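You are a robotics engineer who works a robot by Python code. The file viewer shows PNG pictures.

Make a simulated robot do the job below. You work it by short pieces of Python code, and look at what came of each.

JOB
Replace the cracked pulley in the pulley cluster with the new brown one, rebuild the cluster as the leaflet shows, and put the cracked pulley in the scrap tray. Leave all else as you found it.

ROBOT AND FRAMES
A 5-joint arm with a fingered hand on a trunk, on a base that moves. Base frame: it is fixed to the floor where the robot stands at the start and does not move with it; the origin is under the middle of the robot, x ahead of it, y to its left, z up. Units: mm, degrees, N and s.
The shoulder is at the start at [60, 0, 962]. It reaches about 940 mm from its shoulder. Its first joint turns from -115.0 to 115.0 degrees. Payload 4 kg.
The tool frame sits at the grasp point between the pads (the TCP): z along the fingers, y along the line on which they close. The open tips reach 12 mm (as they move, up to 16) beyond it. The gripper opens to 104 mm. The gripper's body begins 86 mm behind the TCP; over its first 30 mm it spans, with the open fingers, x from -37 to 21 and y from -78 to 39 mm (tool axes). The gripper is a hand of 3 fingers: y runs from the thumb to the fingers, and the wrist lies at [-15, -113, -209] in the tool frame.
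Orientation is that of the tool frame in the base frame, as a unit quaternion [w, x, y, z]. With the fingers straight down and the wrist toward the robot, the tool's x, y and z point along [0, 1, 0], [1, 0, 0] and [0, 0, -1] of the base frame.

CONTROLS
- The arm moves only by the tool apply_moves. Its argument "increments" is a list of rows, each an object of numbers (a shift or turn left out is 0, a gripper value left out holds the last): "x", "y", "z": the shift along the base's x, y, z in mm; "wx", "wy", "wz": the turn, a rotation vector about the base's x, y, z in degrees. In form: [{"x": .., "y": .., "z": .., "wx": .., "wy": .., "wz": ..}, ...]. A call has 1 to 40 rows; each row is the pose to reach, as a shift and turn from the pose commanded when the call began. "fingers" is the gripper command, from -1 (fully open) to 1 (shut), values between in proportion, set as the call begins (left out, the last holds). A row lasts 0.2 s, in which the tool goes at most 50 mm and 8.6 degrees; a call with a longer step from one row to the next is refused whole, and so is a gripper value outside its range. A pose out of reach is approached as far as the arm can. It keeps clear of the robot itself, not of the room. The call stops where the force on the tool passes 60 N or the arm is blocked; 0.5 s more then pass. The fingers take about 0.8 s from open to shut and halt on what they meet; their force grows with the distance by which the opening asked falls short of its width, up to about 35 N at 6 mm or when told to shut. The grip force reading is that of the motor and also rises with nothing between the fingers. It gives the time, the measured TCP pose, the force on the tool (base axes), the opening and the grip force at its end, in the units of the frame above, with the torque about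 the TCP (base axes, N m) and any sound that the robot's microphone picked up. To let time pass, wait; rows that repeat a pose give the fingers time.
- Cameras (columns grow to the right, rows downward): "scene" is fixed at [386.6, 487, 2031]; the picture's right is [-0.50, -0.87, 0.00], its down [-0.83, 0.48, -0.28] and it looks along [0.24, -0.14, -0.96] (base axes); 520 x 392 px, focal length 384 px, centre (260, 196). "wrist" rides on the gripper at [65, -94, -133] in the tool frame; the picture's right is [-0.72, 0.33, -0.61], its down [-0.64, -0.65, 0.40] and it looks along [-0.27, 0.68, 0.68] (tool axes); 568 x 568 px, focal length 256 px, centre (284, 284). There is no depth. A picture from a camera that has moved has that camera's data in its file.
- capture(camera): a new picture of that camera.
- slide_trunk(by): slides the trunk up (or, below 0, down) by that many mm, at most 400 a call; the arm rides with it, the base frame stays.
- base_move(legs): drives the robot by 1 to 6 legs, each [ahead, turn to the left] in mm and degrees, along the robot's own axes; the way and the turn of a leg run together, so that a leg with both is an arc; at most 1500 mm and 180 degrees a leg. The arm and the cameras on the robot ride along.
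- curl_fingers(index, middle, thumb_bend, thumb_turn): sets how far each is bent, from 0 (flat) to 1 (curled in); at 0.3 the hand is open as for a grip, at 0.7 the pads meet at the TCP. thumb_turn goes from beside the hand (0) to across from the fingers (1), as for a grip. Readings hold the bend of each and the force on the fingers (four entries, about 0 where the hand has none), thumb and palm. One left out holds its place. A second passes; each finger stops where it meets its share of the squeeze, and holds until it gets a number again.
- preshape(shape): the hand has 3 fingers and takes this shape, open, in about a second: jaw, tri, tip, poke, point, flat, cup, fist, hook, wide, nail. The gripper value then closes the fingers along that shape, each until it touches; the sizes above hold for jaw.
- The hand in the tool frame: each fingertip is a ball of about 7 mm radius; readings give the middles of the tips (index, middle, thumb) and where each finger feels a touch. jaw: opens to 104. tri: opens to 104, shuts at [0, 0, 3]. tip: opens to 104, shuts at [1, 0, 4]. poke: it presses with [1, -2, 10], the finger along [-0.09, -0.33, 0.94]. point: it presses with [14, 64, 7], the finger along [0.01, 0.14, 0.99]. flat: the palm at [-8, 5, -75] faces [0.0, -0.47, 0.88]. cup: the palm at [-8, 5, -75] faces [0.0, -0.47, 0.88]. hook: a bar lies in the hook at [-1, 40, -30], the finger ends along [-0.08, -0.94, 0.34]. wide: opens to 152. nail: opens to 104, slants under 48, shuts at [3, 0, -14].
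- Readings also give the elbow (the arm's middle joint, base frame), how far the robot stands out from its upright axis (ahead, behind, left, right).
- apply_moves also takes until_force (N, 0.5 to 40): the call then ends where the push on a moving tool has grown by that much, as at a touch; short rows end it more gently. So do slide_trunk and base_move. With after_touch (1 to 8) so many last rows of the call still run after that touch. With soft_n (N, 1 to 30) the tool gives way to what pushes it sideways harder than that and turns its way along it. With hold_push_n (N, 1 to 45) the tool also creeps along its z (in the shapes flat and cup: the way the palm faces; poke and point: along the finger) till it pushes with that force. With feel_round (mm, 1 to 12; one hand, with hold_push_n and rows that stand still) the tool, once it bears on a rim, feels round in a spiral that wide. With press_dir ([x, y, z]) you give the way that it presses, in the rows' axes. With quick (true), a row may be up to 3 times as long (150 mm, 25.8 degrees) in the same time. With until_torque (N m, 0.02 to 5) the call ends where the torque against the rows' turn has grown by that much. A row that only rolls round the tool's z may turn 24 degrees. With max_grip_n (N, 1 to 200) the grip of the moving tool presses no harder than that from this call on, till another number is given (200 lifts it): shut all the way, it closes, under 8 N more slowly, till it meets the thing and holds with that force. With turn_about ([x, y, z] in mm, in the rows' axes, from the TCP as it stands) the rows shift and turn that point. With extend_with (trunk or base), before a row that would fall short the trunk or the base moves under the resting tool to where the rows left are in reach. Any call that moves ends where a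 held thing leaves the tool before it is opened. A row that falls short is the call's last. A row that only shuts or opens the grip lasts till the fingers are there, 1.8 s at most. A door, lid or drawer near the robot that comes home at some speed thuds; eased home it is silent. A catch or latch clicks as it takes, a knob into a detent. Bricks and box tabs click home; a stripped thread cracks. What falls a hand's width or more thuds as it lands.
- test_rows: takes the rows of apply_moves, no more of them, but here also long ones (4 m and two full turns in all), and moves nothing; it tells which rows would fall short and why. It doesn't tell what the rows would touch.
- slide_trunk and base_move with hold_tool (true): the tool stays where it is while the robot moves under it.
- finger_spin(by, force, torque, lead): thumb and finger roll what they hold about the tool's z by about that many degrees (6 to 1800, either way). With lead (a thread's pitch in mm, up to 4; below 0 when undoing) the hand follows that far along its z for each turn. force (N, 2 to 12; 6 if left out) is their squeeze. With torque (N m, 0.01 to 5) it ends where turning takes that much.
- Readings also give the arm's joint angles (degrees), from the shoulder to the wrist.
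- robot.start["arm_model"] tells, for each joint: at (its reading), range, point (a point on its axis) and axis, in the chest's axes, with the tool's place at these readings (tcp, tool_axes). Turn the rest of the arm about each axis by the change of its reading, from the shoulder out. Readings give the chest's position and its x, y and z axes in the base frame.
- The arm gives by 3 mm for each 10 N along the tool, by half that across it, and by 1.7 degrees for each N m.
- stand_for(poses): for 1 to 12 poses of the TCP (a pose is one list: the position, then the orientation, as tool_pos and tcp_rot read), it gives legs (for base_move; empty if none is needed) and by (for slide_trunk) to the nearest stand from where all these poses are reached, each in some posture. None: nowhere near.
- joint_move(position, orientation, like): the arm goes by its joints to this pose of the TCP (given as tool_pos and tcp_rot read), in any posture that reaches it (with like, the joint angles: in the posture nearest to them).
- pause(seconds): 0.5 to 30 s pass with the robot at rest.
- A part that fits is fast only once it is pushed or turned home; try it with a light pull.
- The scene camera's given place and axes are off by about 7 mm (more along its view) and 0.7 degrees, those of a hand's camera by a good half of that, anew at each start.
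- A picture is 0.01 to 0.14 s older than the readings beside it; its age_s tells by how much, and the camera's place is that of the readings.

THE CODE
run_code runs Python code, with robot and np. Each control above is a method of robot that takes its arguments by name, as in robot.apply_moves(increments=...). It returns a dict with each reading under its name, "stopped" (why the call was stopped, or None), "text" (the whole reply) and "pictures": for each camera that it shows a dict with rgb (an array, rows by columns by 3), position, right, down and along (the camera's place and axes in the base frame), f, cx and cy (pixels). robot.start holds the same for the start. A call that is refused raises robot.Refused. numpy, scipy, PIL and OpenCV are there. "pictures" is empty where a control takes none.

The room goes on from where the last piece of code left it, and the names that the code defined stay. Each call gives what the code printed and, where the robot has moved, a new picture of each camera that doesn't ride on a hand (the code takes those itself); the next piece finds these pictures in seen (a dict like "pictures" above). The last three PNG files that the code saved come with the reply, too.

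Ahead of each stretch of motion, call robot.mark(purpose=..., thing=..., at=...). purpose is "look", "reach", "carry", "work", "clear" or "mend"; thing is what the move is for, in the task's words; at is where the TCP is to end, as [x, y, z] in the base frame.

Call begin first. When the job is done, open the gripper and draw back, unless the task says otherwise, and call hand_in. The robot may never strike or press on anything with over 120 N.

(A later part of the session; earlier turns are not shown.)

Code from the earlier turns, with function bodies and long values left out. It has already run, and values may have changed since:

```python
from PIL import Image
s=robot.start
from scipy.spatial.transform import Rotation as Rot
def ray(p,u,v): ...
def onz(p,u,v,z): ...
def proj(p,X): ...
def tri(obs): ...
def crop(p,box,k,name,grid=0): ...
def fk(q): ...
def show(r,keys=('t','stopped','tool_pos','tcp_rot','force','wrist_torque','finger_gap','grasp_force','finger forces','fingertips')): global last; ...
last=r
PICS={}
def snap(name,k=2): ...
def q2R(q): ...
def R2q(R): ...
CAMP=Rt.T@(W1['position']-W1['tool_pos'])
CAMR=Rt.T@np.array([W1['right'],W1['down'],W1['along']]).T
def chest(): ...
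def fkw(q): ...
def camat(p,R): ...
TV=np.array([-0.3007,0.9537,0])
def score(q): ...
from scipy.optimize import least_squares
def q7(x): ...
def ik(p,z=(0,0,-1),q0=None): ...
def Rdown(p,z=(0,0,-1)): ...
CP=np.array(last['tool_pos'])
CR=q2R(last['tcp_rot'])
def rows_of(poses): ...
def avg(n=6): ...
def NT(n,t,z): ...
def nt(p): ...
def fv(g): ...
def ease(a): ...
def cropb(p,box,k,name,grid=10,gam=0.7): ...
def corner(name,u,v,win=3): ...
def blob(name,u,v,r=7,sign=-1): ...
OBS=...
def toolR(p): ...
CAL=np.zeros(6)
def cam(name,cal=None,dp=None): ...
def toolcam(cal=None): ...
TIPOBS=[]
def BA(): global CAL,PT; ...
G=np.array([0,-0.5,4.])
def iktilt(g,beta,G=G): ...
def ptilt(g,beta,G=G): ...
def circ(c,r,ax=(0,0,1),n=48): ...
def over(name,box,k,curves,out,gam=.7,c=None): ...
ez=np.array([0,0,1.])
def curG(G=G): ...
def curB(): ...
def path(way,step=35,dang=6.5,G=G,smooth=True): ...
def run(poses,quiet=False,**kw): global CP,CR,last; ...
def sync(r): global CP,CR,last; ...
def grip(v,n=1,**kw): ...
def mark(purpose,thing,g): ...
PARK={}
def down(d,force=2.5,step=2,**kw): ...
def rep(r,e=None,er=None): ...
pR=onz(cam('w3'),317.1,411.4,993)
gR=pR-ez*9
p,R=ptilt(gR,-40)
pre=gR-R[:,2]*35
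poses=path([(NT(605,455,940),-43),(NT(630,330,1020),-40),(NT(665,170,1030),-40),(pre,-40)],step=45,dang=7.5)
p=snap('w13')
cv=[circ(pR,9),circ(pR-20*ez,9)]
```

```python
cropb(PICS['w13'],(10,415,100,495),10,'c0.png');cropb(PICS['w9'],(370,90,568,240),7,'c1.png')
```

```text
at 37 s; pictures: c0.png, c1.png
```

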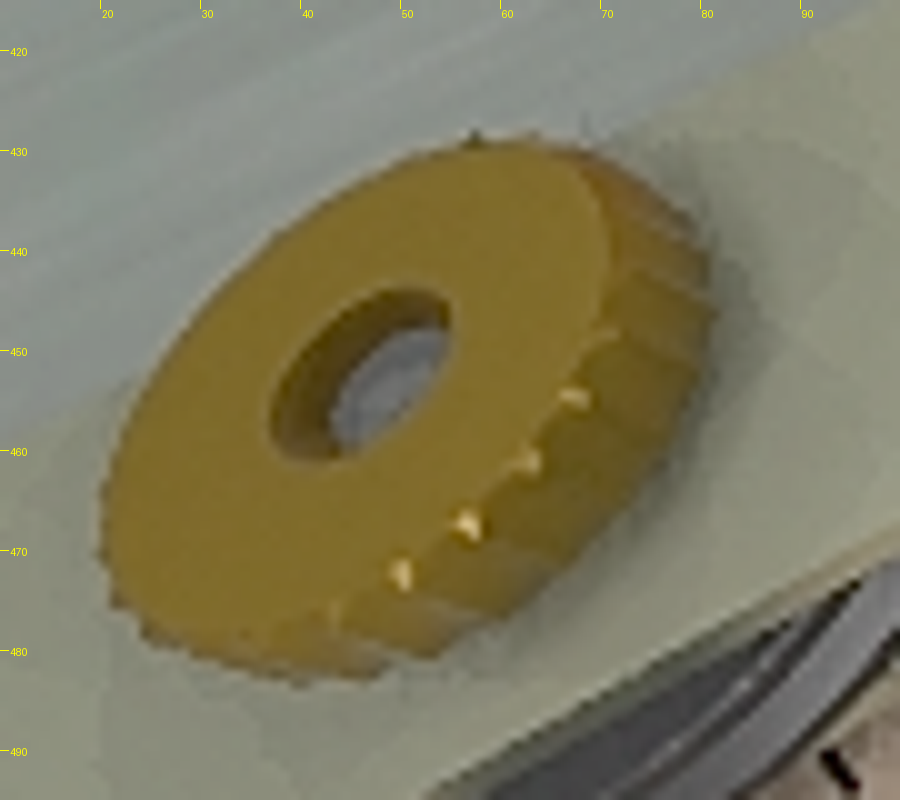

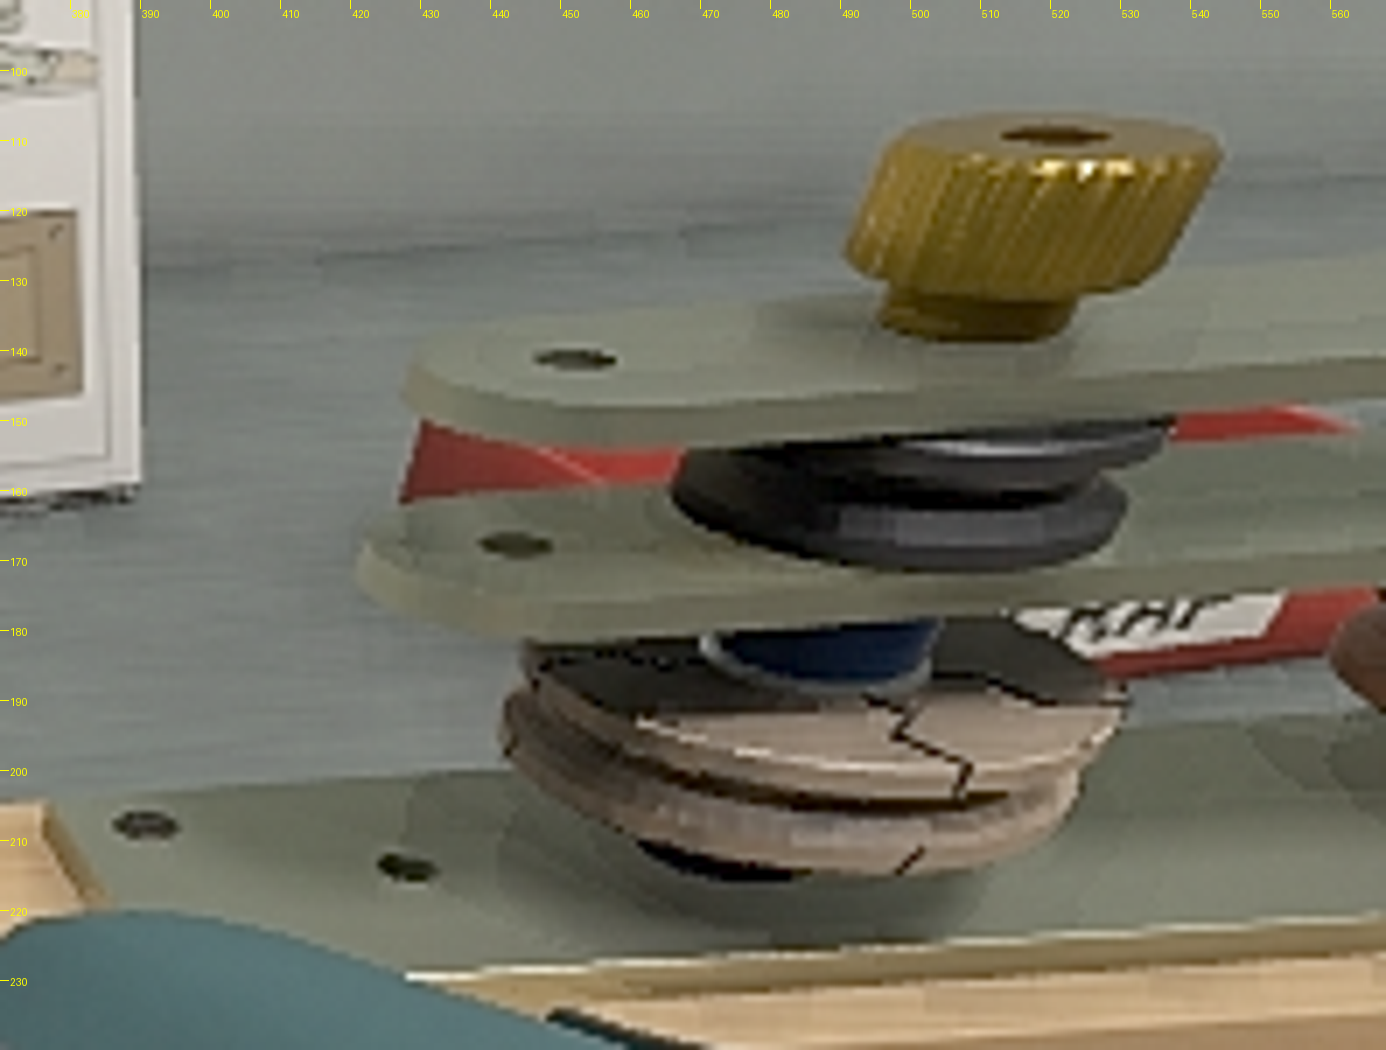

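```python
OBS['nutL']['w13']=(46.2,452.5);OBS['nutL']['w9']=(520.9,109.2)
OBS['nutR']={'w13':(211.9,365.3),'w4':(220.7,557.6)}
OBS['pinR']={'w13':(258,337.8),'w3':(317.3,411.4)}
OBS['bs_nr']={'w13':blob('w13',352.5,391.7,6),'w3':blob('w3',287.7,488.7,6)}
OBS['ps_fl']['w9']=(390.8,207.8);OBS['bs_fl']['w9']=blob('w9',319.5,234.5,5)
OBS['holeT']={'w9':(452.3,141.2),'w8':(174.7,318.2)}
OBS['holeM']={'w9':(443.7,167.7),'w7':(225.4,326.9)}
OBS['holeB']={'w9':(428.2,213.8),'w7':(184.5,319.6)}
OBS['ps_fl']['w7']=(203.7,291);OBS['nutL']['w7']=(255.4,390.3)
OBS['speck']['w9']=(277.3,186.2);OBS['LBR']['w9']=(390,158.9);OBS['LBR']['w13']=(121.5,283);
OBS['s1n']={'w9':(139.5,359.3),'w4':(126,9.5),'w1':(83,377.5)}
def BA(verbose=None):
    global CAL,PT,DP
    names=sorted({k for o in OBS.values() for k in o});keys=list(OBS)
    X0=[tri([(cam(k),*uv) for k,uv in OBS[n].items()])[0] for n in keys]
    def f(x):
        cal=x[:6];D=x[6:6+6*len(names)].reshape(-1,6);X=x[6+6*len(names):].reshape(-1,3)
        C={k:cam(k,cal,D[i]) for i,k in enumerate(names)}
        res=[cal[:3]/3,cal[3:]/.35,(D[:,:3]/.7).ravel(),(D[:,3:]/.1).ravel()]
        for j,n in enumerate(keys):
            for k,uv in OBS[n].items(): res.append((proj(C[k],X[j])-uv)/.4)
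        for X_,uv,sg in TIPOBS: res.append((proj(toolcam(cal),X_)-uv)/sg)
        return np.concatenate(res)
    o=least_squares(f,np.r_[CAL,np.zeros(6*len(names)),np.ravel(X0)],loss='soft_l1')
    CAL=o.x[:6];PT=dict(zip(keys,o.x[6+6*len(names):].reshape(-1,3)));DP=dict(zip(names,o.x[6:6+6*len(names)].reshape(-1,6)))
    print('cal',CAL,'sd',np.sqrt(np.diag(np.linalg.inv(o.jac.T@o.jac)))[:6],'cost',o.cost)
    for n in (verbose or keys): print(n,nt(PT[n]),[np.round(proj(cam(k,None,DP[k]),PT[n])-uv,1).tolist() for k,uv in OBS[n].items()])
    if not verbose: print(DP)
del OBS['s1n']
BA()
```

```text
cal [ 2.49 -5.57 -1.41  0.11 -0.2   0.14] sd [0.56 1.04 1.37 0.11 0.09 0.12] cost 17.952441911053945
bs_nl [658.38 421.7  873.47] [[-0.2, -0.0], [0.2, 0.2], [0.1, -0.1]]
ps_nl [687.89 361.38 915.3 ] [[-0.2, -0.0], [0.1, 0.2], [0.1, -0.1]]
ps_fl [718.08 361.07 915.2 ] [[-0.0, -0.1], [0.1, 0.0], [-0.0, -0.1], [-0.0, -0.1], [0.2, 0.1], [0.1, 0.0]]
b3 [644.23 437.12 871.67] [[1.0, 0.2], [-0.1, -0.6], [-0.3, -0.0]]
pinL [701.96 334.91 993.1 ] [[0.1, 0.0], [-0.3, -0.2], [-0.1, 0.2]]
nutL [702.35 296.32 987.82] [[0.1, 0.0], [0.2, 0.1], [-0.1, -0.2], [0.1, 0.1], [0.0, 0.1], [-0.0, 0.0], [0.0, 0.0]]
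LBL [962.03 676.33 866.24] [[0.1, -0.5], [-0.5, 0.6], [0.1, -0.2], [0.1, -0.1]]
LBR [1000.37  260.09  866.66] [[-0.5, 0.3], [0.1, -0.1], [-0.3, 0.2], [0.0, 0.0], [-0.1, -0.4]]
LTL [1110.67  689.08 1126.42] [[-0.2, -0.0], [0.1, -0.1], [0.0, 0.3]]
LTR [1148.84  272.28 1125.67] [[-0.0, -0.0], [0.1, 0.1], [0.0, -0.1]]
speck [924.65 468.47 861.3 ] [[0.2, 0.1], [0.1, -0.3], [-0.1, 0.3], [0.2, -0.0], [0.1, 0.3]]
bs_fl [748.38 421.25 873.44] [[-0.2, -0.0], [-0.1, 0.5], [-0.2, -0.1]]
nutR [701.5  196.05 988.06] [[0.0, 0.0], [0.0, -0.0]]
pinR [702.59 157.   989.85] [[0.1, 0.1], [0.2, -0.1]]
bs_nr [656.05  69.87 869.62] [[-0.0, -0.0], [-0.0, 0.0]]
holeT [703.99 334.14 971.11] [[-0.1, -0.1], [-0.1, 0.1]]
holeM [703.44 334.29 953.24] [[-0.1, -0.3], [-0.3, 0.0]]
holeB [703.02 334.14 914.87] [[0.1, 0.2], [0.2, -0.0]]
{'w1': array([ 0.2 , -0.21,  0.04, -0.03,  0.01, -0.  ]), 'w13': array([-1.07,  0.07, -0.03,  0.03, -0.03,  0.01]), 'w2': array([ 0.07,  0.26, -0.02, -0.03, -0.05,  0.08]), 'w3': array([ 0.46, -0.03,  0.39,  0.03,  0.01, -0.05]), 'w4': array([-0.34,  0.26, -0.83,  0.04,  0.04,  0.02]), 'w7': array([ 0.22, -0.41,  0.02, -0.  , -0.02, -0.03]), 'w8': array([-0.02, -0.1 ,  0.1 , -0.  , -0.  ,  0.  ]), 'w9': array([ 0.06,  0.12,  0.09, -0.04,  0.03, -0.  ])}
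at 37 s; pictures: none, as the robot has not moved
```

```python
def camd(k): return cam(k,None,DP.get(k))
for z in(990,992,993): print(z,nt(onz(camd('w13'),258,338.5,z)),nt(onz(camd('w3'),317.3,411.4,z)))
gR=NT(701.5,157.8,983.5)
r=run(path([(gR,-40)],step=15))
p=snap('w14',0)
pR=NT(701.5,157.8,992.5)
cv=[circ(pR,8),circ(pR-1.5*ez,9),circ(pR-21.5*ez,9),circ(PT['nutR'],12.5),circ(PT['nutR'],3.5)]
over('w14',(200,280,340,420),7,cv,'c0.png')
```

```text
990 [702.06 157.34 990.  ] [702.28 157.26 990.  ]
992 [700.8  157.88 992.  ] [701.19 158.89 992.  ]
993 [700.16 158.15 993.  ] [700.64 159.71 993.  ]
t=38.2 stop=None G=[700.98 155.11 984.84] F=[-0.21  1.01  0.2 ] T=[-0.02 -0.    0.  ] gap=36.3 grip=0.1 ff=[0.0, 0.0, 0.0, 0.0, 0.0, 0.0] tips=[[0.0, 25.8, 4.7], [-8.6, -2.6, -46.9], [-0.4, -26.6, 3.8]] err=[-0.5  -2.69  1.34]
at 38 s; pictures: scene, c0.png
```

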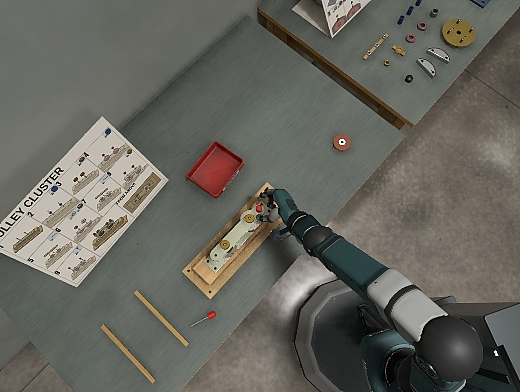

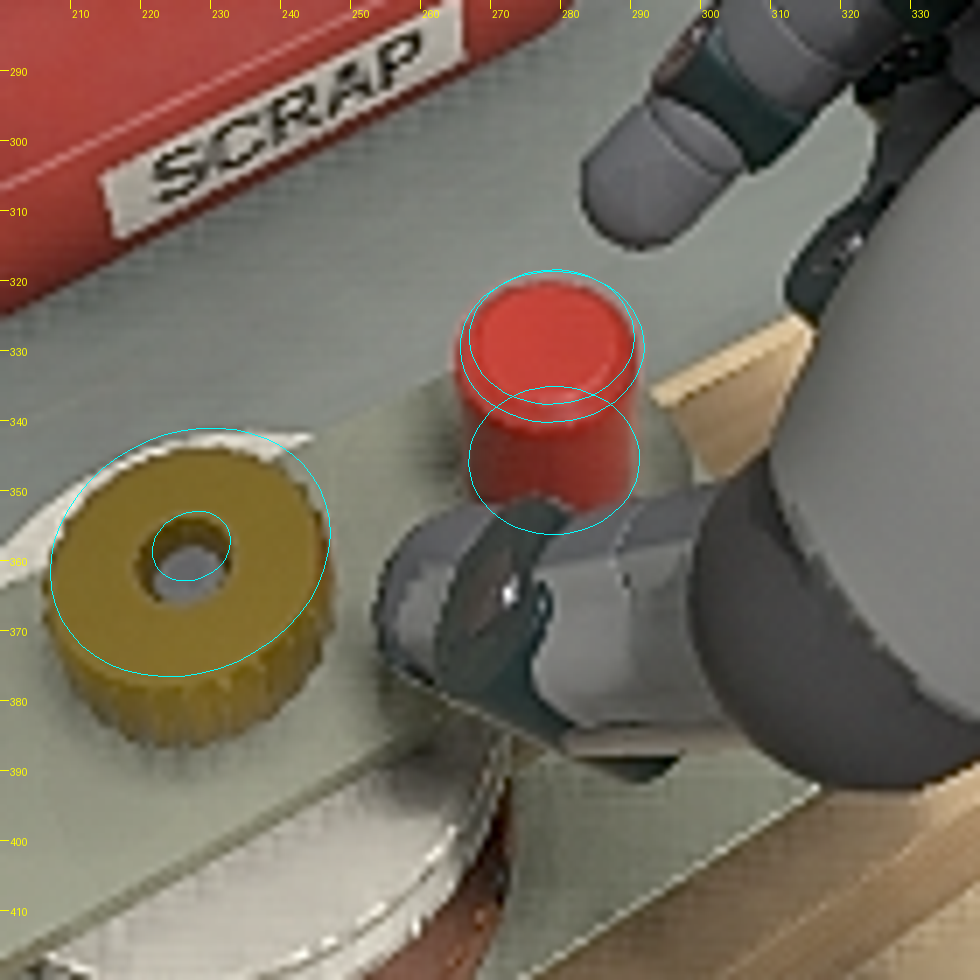

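```python
P0=CP+TV*2.0-ez*1.0;R0=CR.copy()
r=run([(P0,R0)]*5,fingers=1,max_grip_n=20)
if abs(r['finger_gap']-12)<3:
    P0=CP.copy();g0=curG();mark('work','right red pin',g0+ez*80)
    r=run([(P0+ez*d,R0) for d in(2,5,10,17,25,33,42,52,62,71,77,80)])
p=snap('w15',0);cropb(p,(200,280,340,440),7,'c0.png')
```

```text
t=39.7 stop=None G=[700.76 158.12 984.14] F=[0.38 0.2  1.1 ] T=[-0.   -0.01  0.02] gap=13.0 grip=19.7 ff=[15.9, 0.0, 0.1, 0.0, 15.6, 0.1] tips=[[0.2, 11.9, 4.2], [-9.0, -2.8, -50.3], [0.6, -13.3, 3.0]] err=[-0.21  1.    0.3 ]
     {'mean force': [0.14, 0.02, 0.3], 'touch': [[0.0, 8.6, 3.7], None, [-0.3, -8.8, 3.1]]}
t=42.4 stop=None G=[ 699.19  156.4  1062.54] F=[-0.31 -0.64  0.5 ] T=[-0.01 -0.02  0.  ] gap=10.7 grip=20.3 ff=[18.6, 0.0, 0.0, 0.0, 18.6, 0.0] tips=[[0.4, 12.5, 4.3], [-7.5, -2.4, -58.9], [0.6, -13.3, 3.0]] err=[-1.59 -1.7  -1.6 ]
     {'touch': [[-0.3, 8.2, 4.3], None, [1.7, -8.8, 2.7]], 'heard': 'pop'}
at 42 s; pictures: scene, c0.png
```

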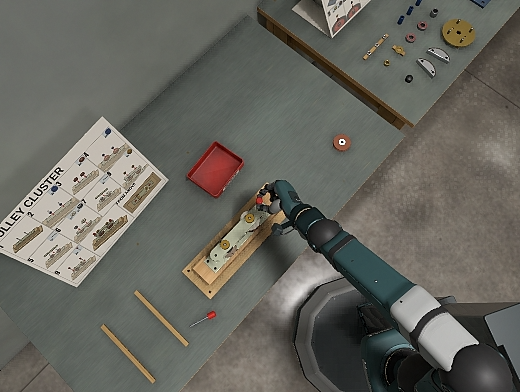

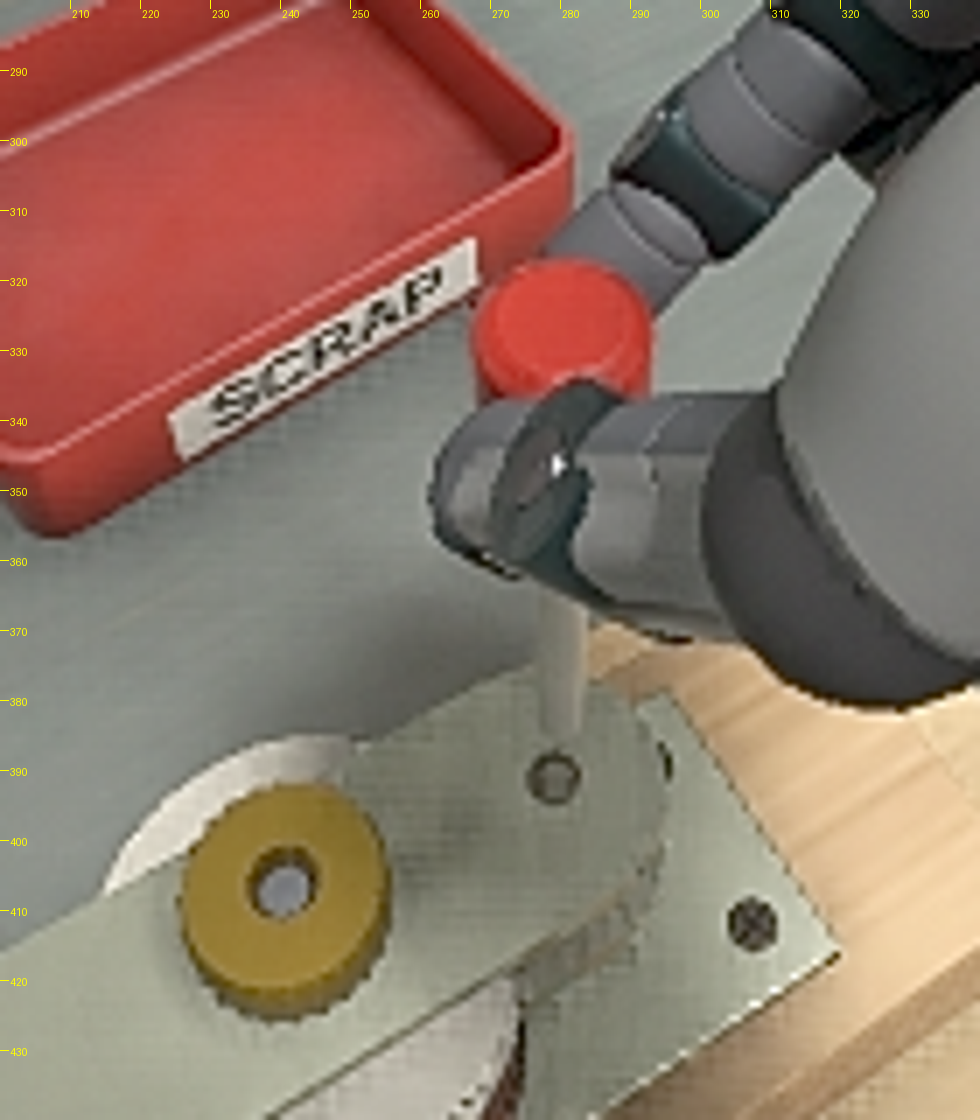

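```python
PARK['pinR']=NT(622,-10,873)
mark('carry','right red pin',PARK['pinR'])
poses=path([(NT(665,70,1045),-8),(NT(622,-10,925),50),(NT(622,-10,882),50)],step=42,dang=7.5)
print(len(poses),robot.test_rows(increments=rows_of(poses))['text'])
r=run(poses)
r=down(14,2.5,step=1.5)
p=snap('w16')
print('edge',nt(onz(cam('w9'),200,478,863)),nt(onz(cam('w9'),500,467,863)))
```

```text
28 every row is in reach
fingertips at the last pose, as now bent (base frame): [[606.0, 188.0, 882.0], [568.0, 211.0, 929.0], [587.0, 171.0, 883.0]]
t=48.4 stop=None G=[623.48  -9.27 882.43] F=[-0.62 -0.64 -0.6 ] T=[ 0.01 -0.01 -0.03] gap=10.7 grip=20.6 ff=[18.5, 0.0, 0.0, 0.1, 18.5, 0.0] tips=[[0.4, 12.5, 4.3], [-7.5, -2.4, -58.9], [0.6, -13.3, 3.0]] err=[1.49 0.73 0.43]
     {'touch': [[0.5, 7.7, 4.1], None, [0.1, -8.7, 3.1]]}
t=50.7 stop=None G=[624.51 -10.33 869.73] F=[ 0.2  -0.69 -1.1 ] T=[0.01 0.02 0.  ] gap=10.7 grip=19.9 ff=[18.5, 0.1, 0.0, 0.0, 18.5, 0.0] tips=[[0.4, 12.5, 4.3], [-7.5, -2.4, -58.9], [0.6, -13.3, 3.0]] err=[ 1.03 -1.06  1.3 ]
     {'touch': [[0.0, 7.6, 3.9], None, [-0.6, -9.1, 2.8]]}
edge [533.99 510.68 863.  ] [533.24 355.4  863.  ]
at 51 s; pictures: scene, w16.png
```

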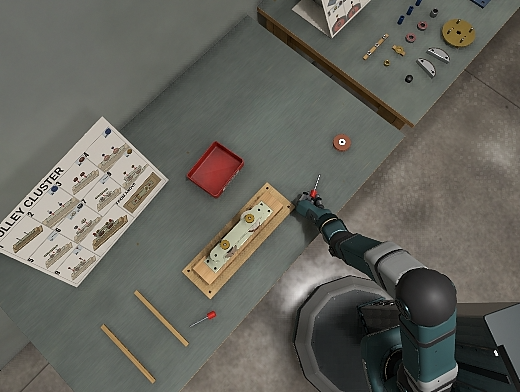

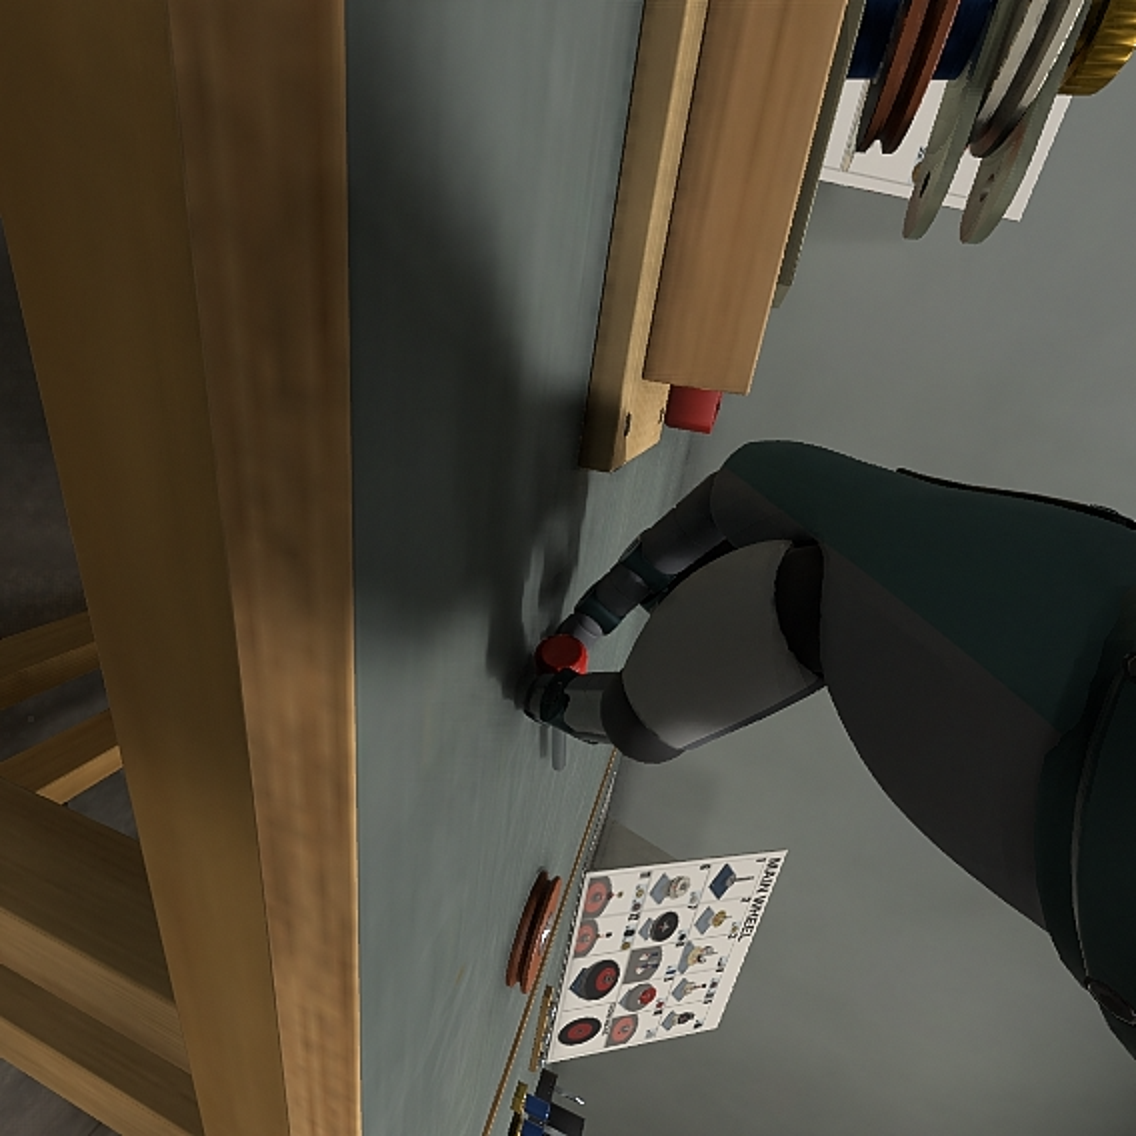

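```python
r=down(8,2.5,step=1.5)
p=snap('w17',0);cropb(p,(230,280,340,400),7,'c0.png')
if r['stopped']:
    PARK['pinR']=curG()
    mark('clear','right red pin',curG())
    r=grip(fv(36))
    p=snap('w18',0);cropb(p,(230,280,340,400),7,'c1.png')
```

```text
t=51.8 stop=stopped in row 3: the force on the tool changed by as much as was aske G=[624.47 -10.1  869.23] F=[-0.86  0.27  1.4 ] T=[-0.04  0.    0.02] gap=10.7 grip=19.9 ff=[18.7, 0.0, 0.0, 0.1, 19.0, 0.0] tips=[[0.4, 12.5, 4.3], [-7.5, -2.4, -58.9], [0.6, -13.3, 3.0]] err=[-0.04  0.22  7.5 ]
     {'touch': [[0.6, 8.5, 3.9], None, [0.3, -8.6, 3.3]]}
t=53.0 stop=None G=[624.27  -7.42 868.03] F=[ 0.64 -0.62 -0.8 ] T=[-0.02 -0.04  0.03] gap=36.8 grip=0.0 ff=[0.1, 0.0, 0.1, 0.0, 0.0, 0.0] tips=[[0.6, 24.3, 4.0], [-8.6, -4.2, -49.2], [-0.1, -26.3, 2.2]] err=[-0.2   2.68 -1.2 ]
     {'mean force': [0.2, -0.1, 0.9]}
at 53 s; pictures: scene, c0.png, c1.png
```

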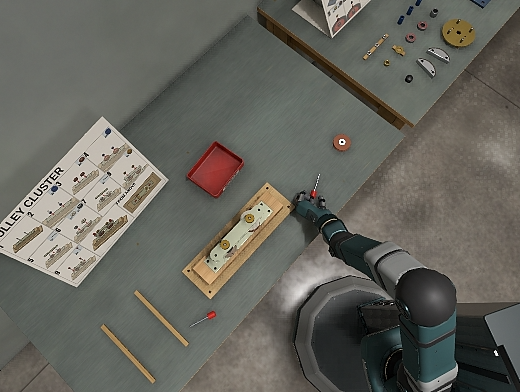

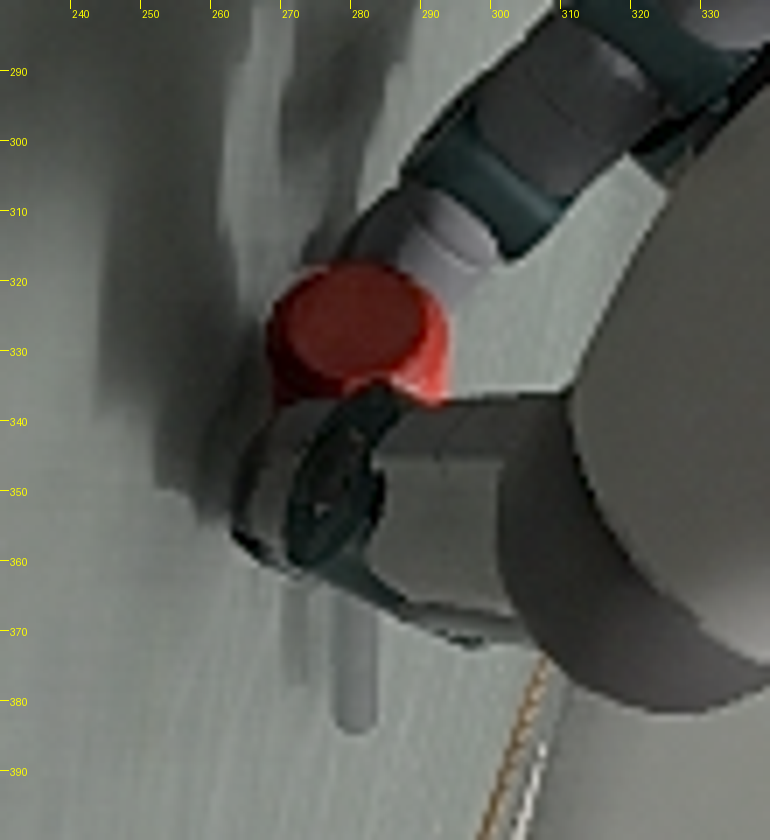

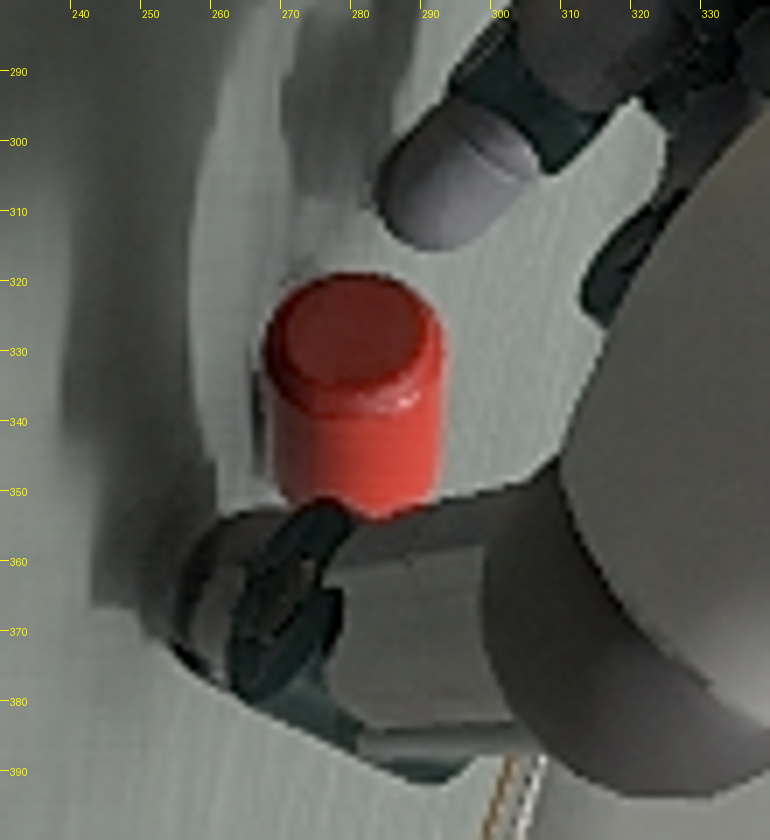

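```python
PARK['pinR']=NT(624.4,-9.3,868.8)
CP=PARK['pinR']-CR@G;PK=np.eye(3)*0.3
LOG=[]
def fuse(r,pred,Rpred,Q):
    global CP,CR,PK,last
    last=r;m=np.array(r['tool_pos']);Pp=PK+Q;K=Pp@np.linalg.inv(Pp+np.eye(3)*.8)
    e=m-pred;CP=pred+K@e;PK=(np.eye(3)-K)@Pp
    er=Rot.from_matrix(q2R(r['tcp_rot'])@Rpred.T).as_rotvec()
    k=.4 if np.degrees(np.linalg.norm(er))<.8 else 1
    CR=Rot.from_rotvec(er*k).as_matrix()@Rpred
    LOG.append((r['t'],nt(pred),nt(e),nt(fkw(r['joint angles'])[0]-pred),np.degrees(er)))
    return e
def run(poses,quiet=False,**kw):
    r=robot.apply_moves(increments=rows_of(poses),**kw)
    pred=np.array(poses[-1][0],float);d=pred-CP;L=np.linalg.norm(d);Q=np.eye(3)*(.02+(.0015*L)**2)
    if r['stopped']:
        u=d/max(L,1e-6);Q=Q+np.outer(u,u)*1e4
        if np.linalg.norm(np.cross(np.array(r['tool_pos'])-pred,u))>3.5 or L<.1: Q=np.eye(3)*1e4
    if 'hold_push_n' in kw: Q=Q+np.outer(ez,ez)*1e4
    if 'feel_round' in kw or 'soft_n' in kw: Q=Q+np.eye(3)*1e4
    e=fuse(r,pred,poses[-1][1],Q)
    if not quiet: rep(r,e)
    return r
def rep(r,e=None,er=None):
    st=r['stopped']
    print(f"t={r['t']} stop={st[:70] if st else None} G={nt(CP+CR@G)} F={nt(r['force'])} T={nt(r['wrist_torque'])} gap={r['finger_gap']} grip={r['grasp_force']} ff={r['finger forces']} tips={r['fingertips']}"+(f" innov={nt(e)}" if e is not None else ''))
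    extra={k:r[k] for k in r if k not in s and k not in('pictures','text') and not k.startswith('joints allow') and not k.startswith('stopped in')}
    if extra: print('    ',extra)
def snap(name,k=0):
    c=robot.capture(camera='wrist');p=c['pictures']['wrist']
    p['tool_pos']=CP.copy();p['R']=CR.copy();p['tips']=last['fingertips'];p['raw']=(np.array(p['position']),np.array(last['tool_pos']))
    M=CR@CAMR;p['position']=CP+CR@CAMP;p['right'],p['down'],p['along']=M.T
    PICS[name]=p
    if k: Image.fromarray(p['rgb']).resize((568*k,568*k),Image.BICUBIC).save(name+'.png')
    return p
AXR=NT(701.3,196.0,0);AXL=NT(702.4,296.3,0)
mark('reach','right nut',AXR+ez*982)
poses=path([(NT(622,-5,930),42),(NT(660,100,1030),10),(AXR+ez*1030,0),(AXR+ez*1008,0)],step=45,dang=7.5)
print(len(poses))
r=run(poses,fingers=fv(42))
p=snap('w19')
cv=[circ(AXR+ez*988,12.5),circ(AXR+ez*988,4),circ(AXL+ez*988,12.5),circ(AXL+ez*988,4)]
over('w19',(100,230,340,420),5,cv,'c0.png')
print(LOG[-1])
```

```text
18
t=57.0 stop=None G=[ 701.02  196.03 1007.45] F=[-0.76  0.24 -0.8 ] T=[ 0.03 -0.01 -0.03] gap=42.1 grip=0.1 ff=[0.1, 0.0, 0.0, 0.0, 0.0, 0.0] tips=[[0.0, 28.4, 4.1], [-9.0, -3.3, -47.0], [0.8, -28.8, 3.4]] innov=[-0.68  0.09 -1.5 ]
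(57.0, array([ 701.77,  195.96, 1012.  ]), array([-0.68,  0.09, -1.5 ]), array([ 0.52,  0.52, -1.1 ]), array([-0.02,  0.16,  0.15]))
at 57 s; pictures: scene, c0.png
```

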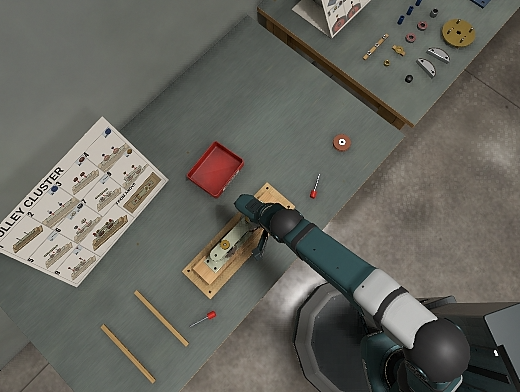

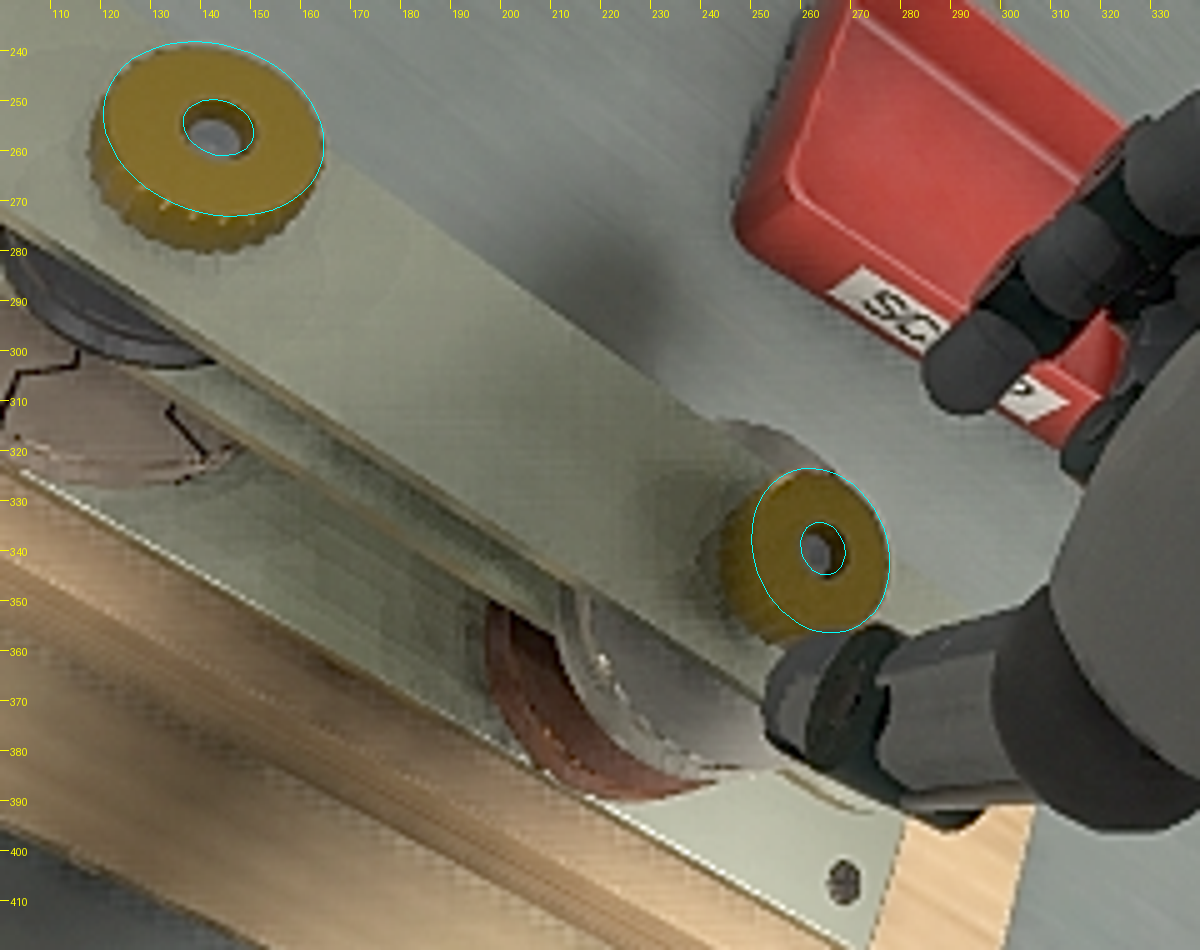

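```python
r=run(path([(AXR+ez*982.5,0)],step=15),fingers=fv(36))
p=snap('w20')
mark('work','right nut',AXR+ez*984)
def spin(**kw):
    r=robot.finger_spin(**kw)
    Q=np.eye(3)*.1+np.outer(ez,ez)*1e4
    e=fuse(r,CP.copy(),CR.copy(),Q);rep(r,e);return r
r=spin(by=-360,lead=-1.25,force=8)
print(r['text'])
p=snap('w21')
cv=[circ(AXR+ez*988,12.5),circ(AXR+ez*988,4)]
over('w20',(230,290,330,390),8,cv,'c0.png');over('w21',(230,290,330,390),8,cv,'c1.png')
```

```text
t=58.1 stop=None G=[701.15 196.35 982.53] F=[ 0.81  0.58 -0.6 ] T=[ 0.01 -0.03 -0.02] gap=34.6 grip=0.1 ff=[0.0, 0.1, 0.0, 0.1, 0.0, 0.0] tips=[[-0.1, 25.1, 3.8], [-9.0, -3.3, -47.0], [-1.6, -25.9, 2.8]] innov=[-0.42  1.26  0.1 ]
t=61.0 stop=the wrist has no room to roll G=[701.15 196.62 982.6 ] F=[ 0.02  0.41 -0.1 ] T=[-0.01  0.03 -0.02] gap=22.0 grip=7.7 ff=[7.6, 0.0, 0.0, 0.0, 7.8, 0.0] tips=[[-0.3, 16.8, 4.2], [-8.6, -2.9, -57.6], [-0.4, -17.5, 3.2]] innov=[0.02 0.91 0.07]
     {'mean force': [-0.29, 0.48, 0.08], 'touch': [[-0.2, 12.8, 4.5], None, [-0.7, -12.7, 3.8]], 'fingers rolled': 0.0, 'strokes': 0}
t: 61.0
tool_pos: [609.9, 399.1, 986.6]
tcp_rot: [-0.001, 0.62, 0.785, -0.001]
force: [-0.1, 0.4, -0.1]
mean force: [-0.29, 0.48, 0.08]
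wrist_torque: [-0.02, 0.02, -0.02]
finger_gap: 22.0
grasp_force: 7.7
shape: tip
bend: [0.62, 1.0, 0.61, 1.0]
finger forces: [7.6, 0.0, 0.0, 0.0, 7.8, 0.0]
fingertips: [[-0.3, 16.8, 4.2], [-8.6, -2.9, -57.6], [-0.4, -17.5, 3.2]]
touch: [[-0.2, 12.8, 4.5], -, [-0.7, -12.7, 3.8]]
joint angles: [63.8, 19.2, 0.0, 105.8, 0.0, 18.2, 0.0]
elbow: [199.5, 285.1, 1371.1]
trunk travel left (down, up): [-575.0, 415.0]
robot x, y, heading: [45.8, 189.7, 77.0]
stands out: [364.0, 286.0, 326.0, 554.0]
chest position: [44.7, 194.0, 1061.8]
chest axes: [[0.2215, 0.9752, -0.0001], [-0.9752, 0.2215, 0.0], [0.0, 0.0001, 1.0]]
fingers rolled: 0.0
strokes: 0
stopped: the wrist has no room to roll
at 61 s; pictures: scene, c0.png, c1.png
```

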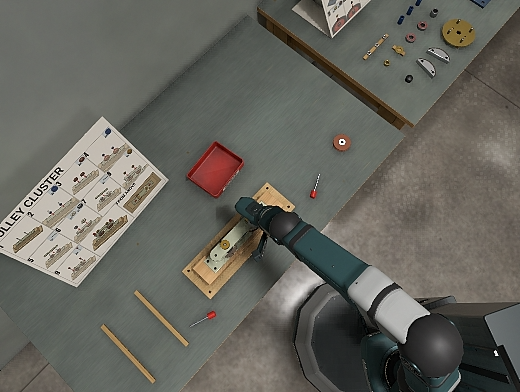

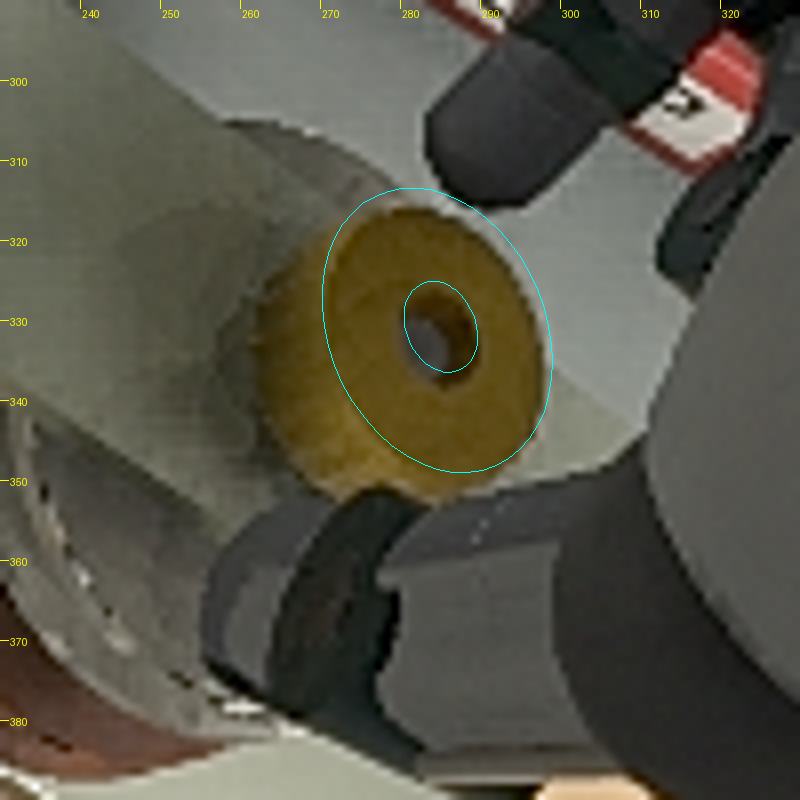

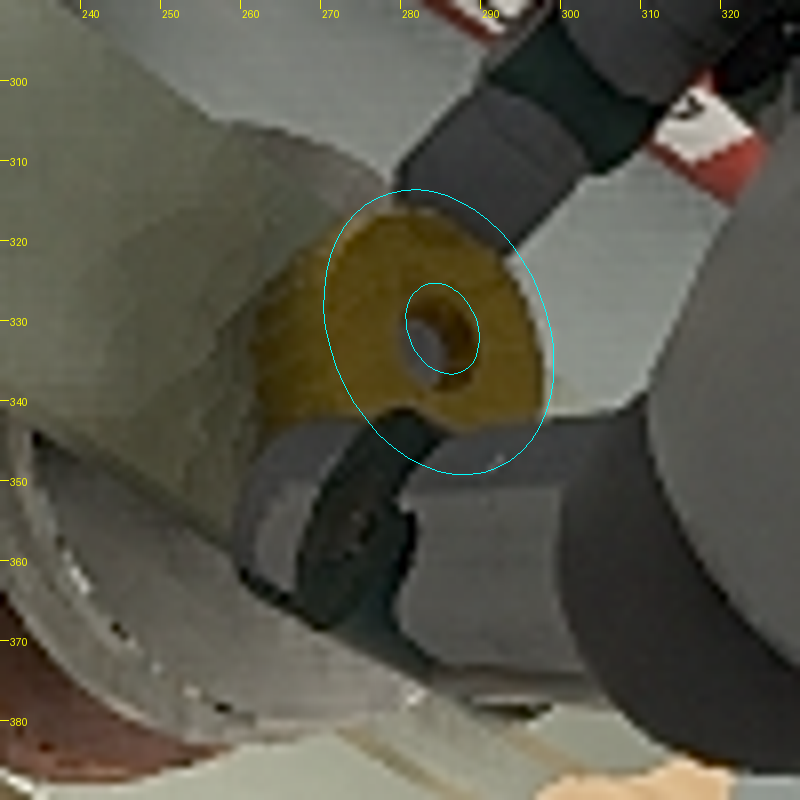

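```python
r=spin(by=-60,force=10)
print(r['text'][-300:])
p=snap('w22')
over('w22',(230,290,330,390),8,cv,'c0.png')
```

```text
t=66.0 stop=it turns too hard, or the strokes slip, at about 0.19 N m G=[701.3 196.7 983.8] F=[-0.03 -0.1   0.  ] T=[0.02 0.02 0.01] gap=31.2 grip=0.0 ff=[0.0, 0.0, 0.1, 0.0, 0.1, 0.1] tips=[[4.7, 21.3, 4.1], [-9.0, -2.7, -50.6], [-3.8, -23.3, 2.7]] innov=[0.52 0.27 1.2 ]
     {'fingers rolled': -36.0, 'strokes': 2}
.0]
robot x, y, heading: [45.8, 189.7, 77.0]
stands out: [364.0, 286.0, 326.0, 554.0]
chest position: [44.6, 193.9, 1061.8]
chest axes: [[0.2218, 0.9751, 0.0], [-0.9751, 0.2218, 0.0], [0.0, 0.0, 1.0]]
fingers rolled: -36.0
strokes: 2
stopped: it turns too hard, or the strokes slip, at about 0.19 N m
at 66 s; pictures: scene, c0.png
```

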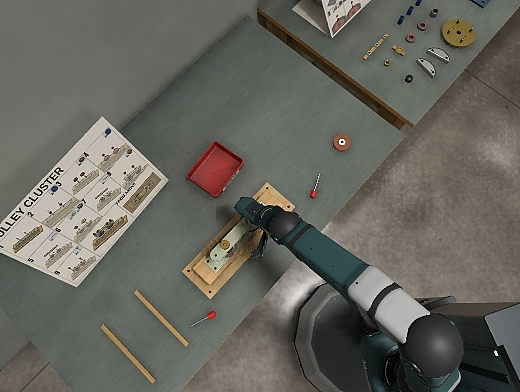

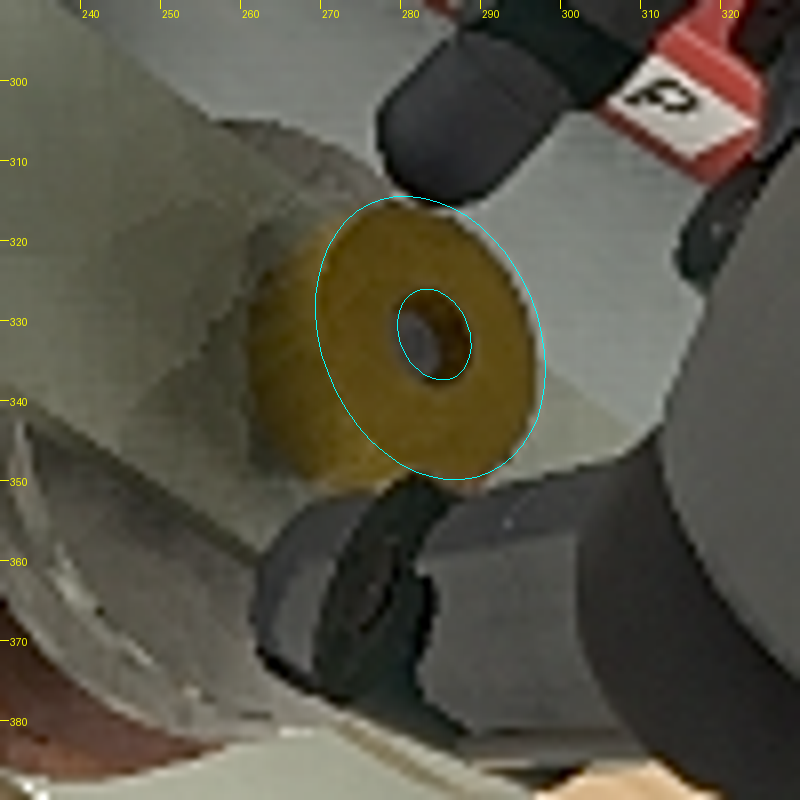

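```python
gN=AXR+ez*983
mark('work','right nut',gN)
r=run([ptilt(gN,0)]*2,fingers=1,max_grip_n=200)
p=snap('w23')
for b0,b1 in((0,12),(12,24)):
    r=run([ptilt(gN,b) for b in np.linspace(b0,b1,5)[1:]])
    if abs(r['wrist_torque'][2])>.7: break
p=snap('w24')
over('w23',(230,290,330,390),8,cv,'c0.png');over('w24',(230,290,330,390),8,cv,'c1.png')
```

```text
t=66.9 stop=None G=[701.12 196.39 982.9 ] F=[-0.6  -0.23  0.6 ] T=[ 0.04 -0.02 -0.07] gap=21.5 grip=34.7 ff=[22.0, 0.0, 0.0, 0.1, 22.4, 0.1] tips=[[0.0, 17.7, 4.3], [-8.0, -4.3, -50.1], [1.5, -16.2, 3.1]] innov=[-0.61  1.64 -0.2 ]
     {'touch': [[0.7, 12.8, 3.5], None, [-0.4, -13.6, 3.1]]}
t=68.2 stop=None G=[701.39 195.8  983.48] F=[-3.1   1.82 -0.5 ] T=[ 0.03  0.06 -0.16] gap=18.4 grip=35.1 ff=[30.1, 0.0, 0.0, 0.1, 34.2, 0.0] tips=[[-0.3, 17.4, 2.9], [-8.2, -2.7, -58.3], [6.2, -15.6, 2.3]] innov=[ 0.52 -0.98  1.39]
     {'touch': [[-0.2, 12.8, 4.3], None, [4.6, -11.7, 2.4]]}
t=69.6 stop=None G=[701.24 195.63 983.2 ] F=[-2.4  1.7  1.9] T=[ 0.03  0.06 -0.31] gap=18.5 grip=34.8 ff=[35.2, 0.0, 0.1, 0.1, 36.7, 0.0] tips=[[-0.1, 16.8, 4.2], [-8.2, -2.7, -58.3], [6.5, -14.8, 2.0]] innov=[-0.21 -1.95  0.75]
     {'touch': [[0.1, 14.5, 3.5], None, [4.5, -11.5, 2.0]]}
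at 70 s; pictures: scene, c0.png, c1.png
```

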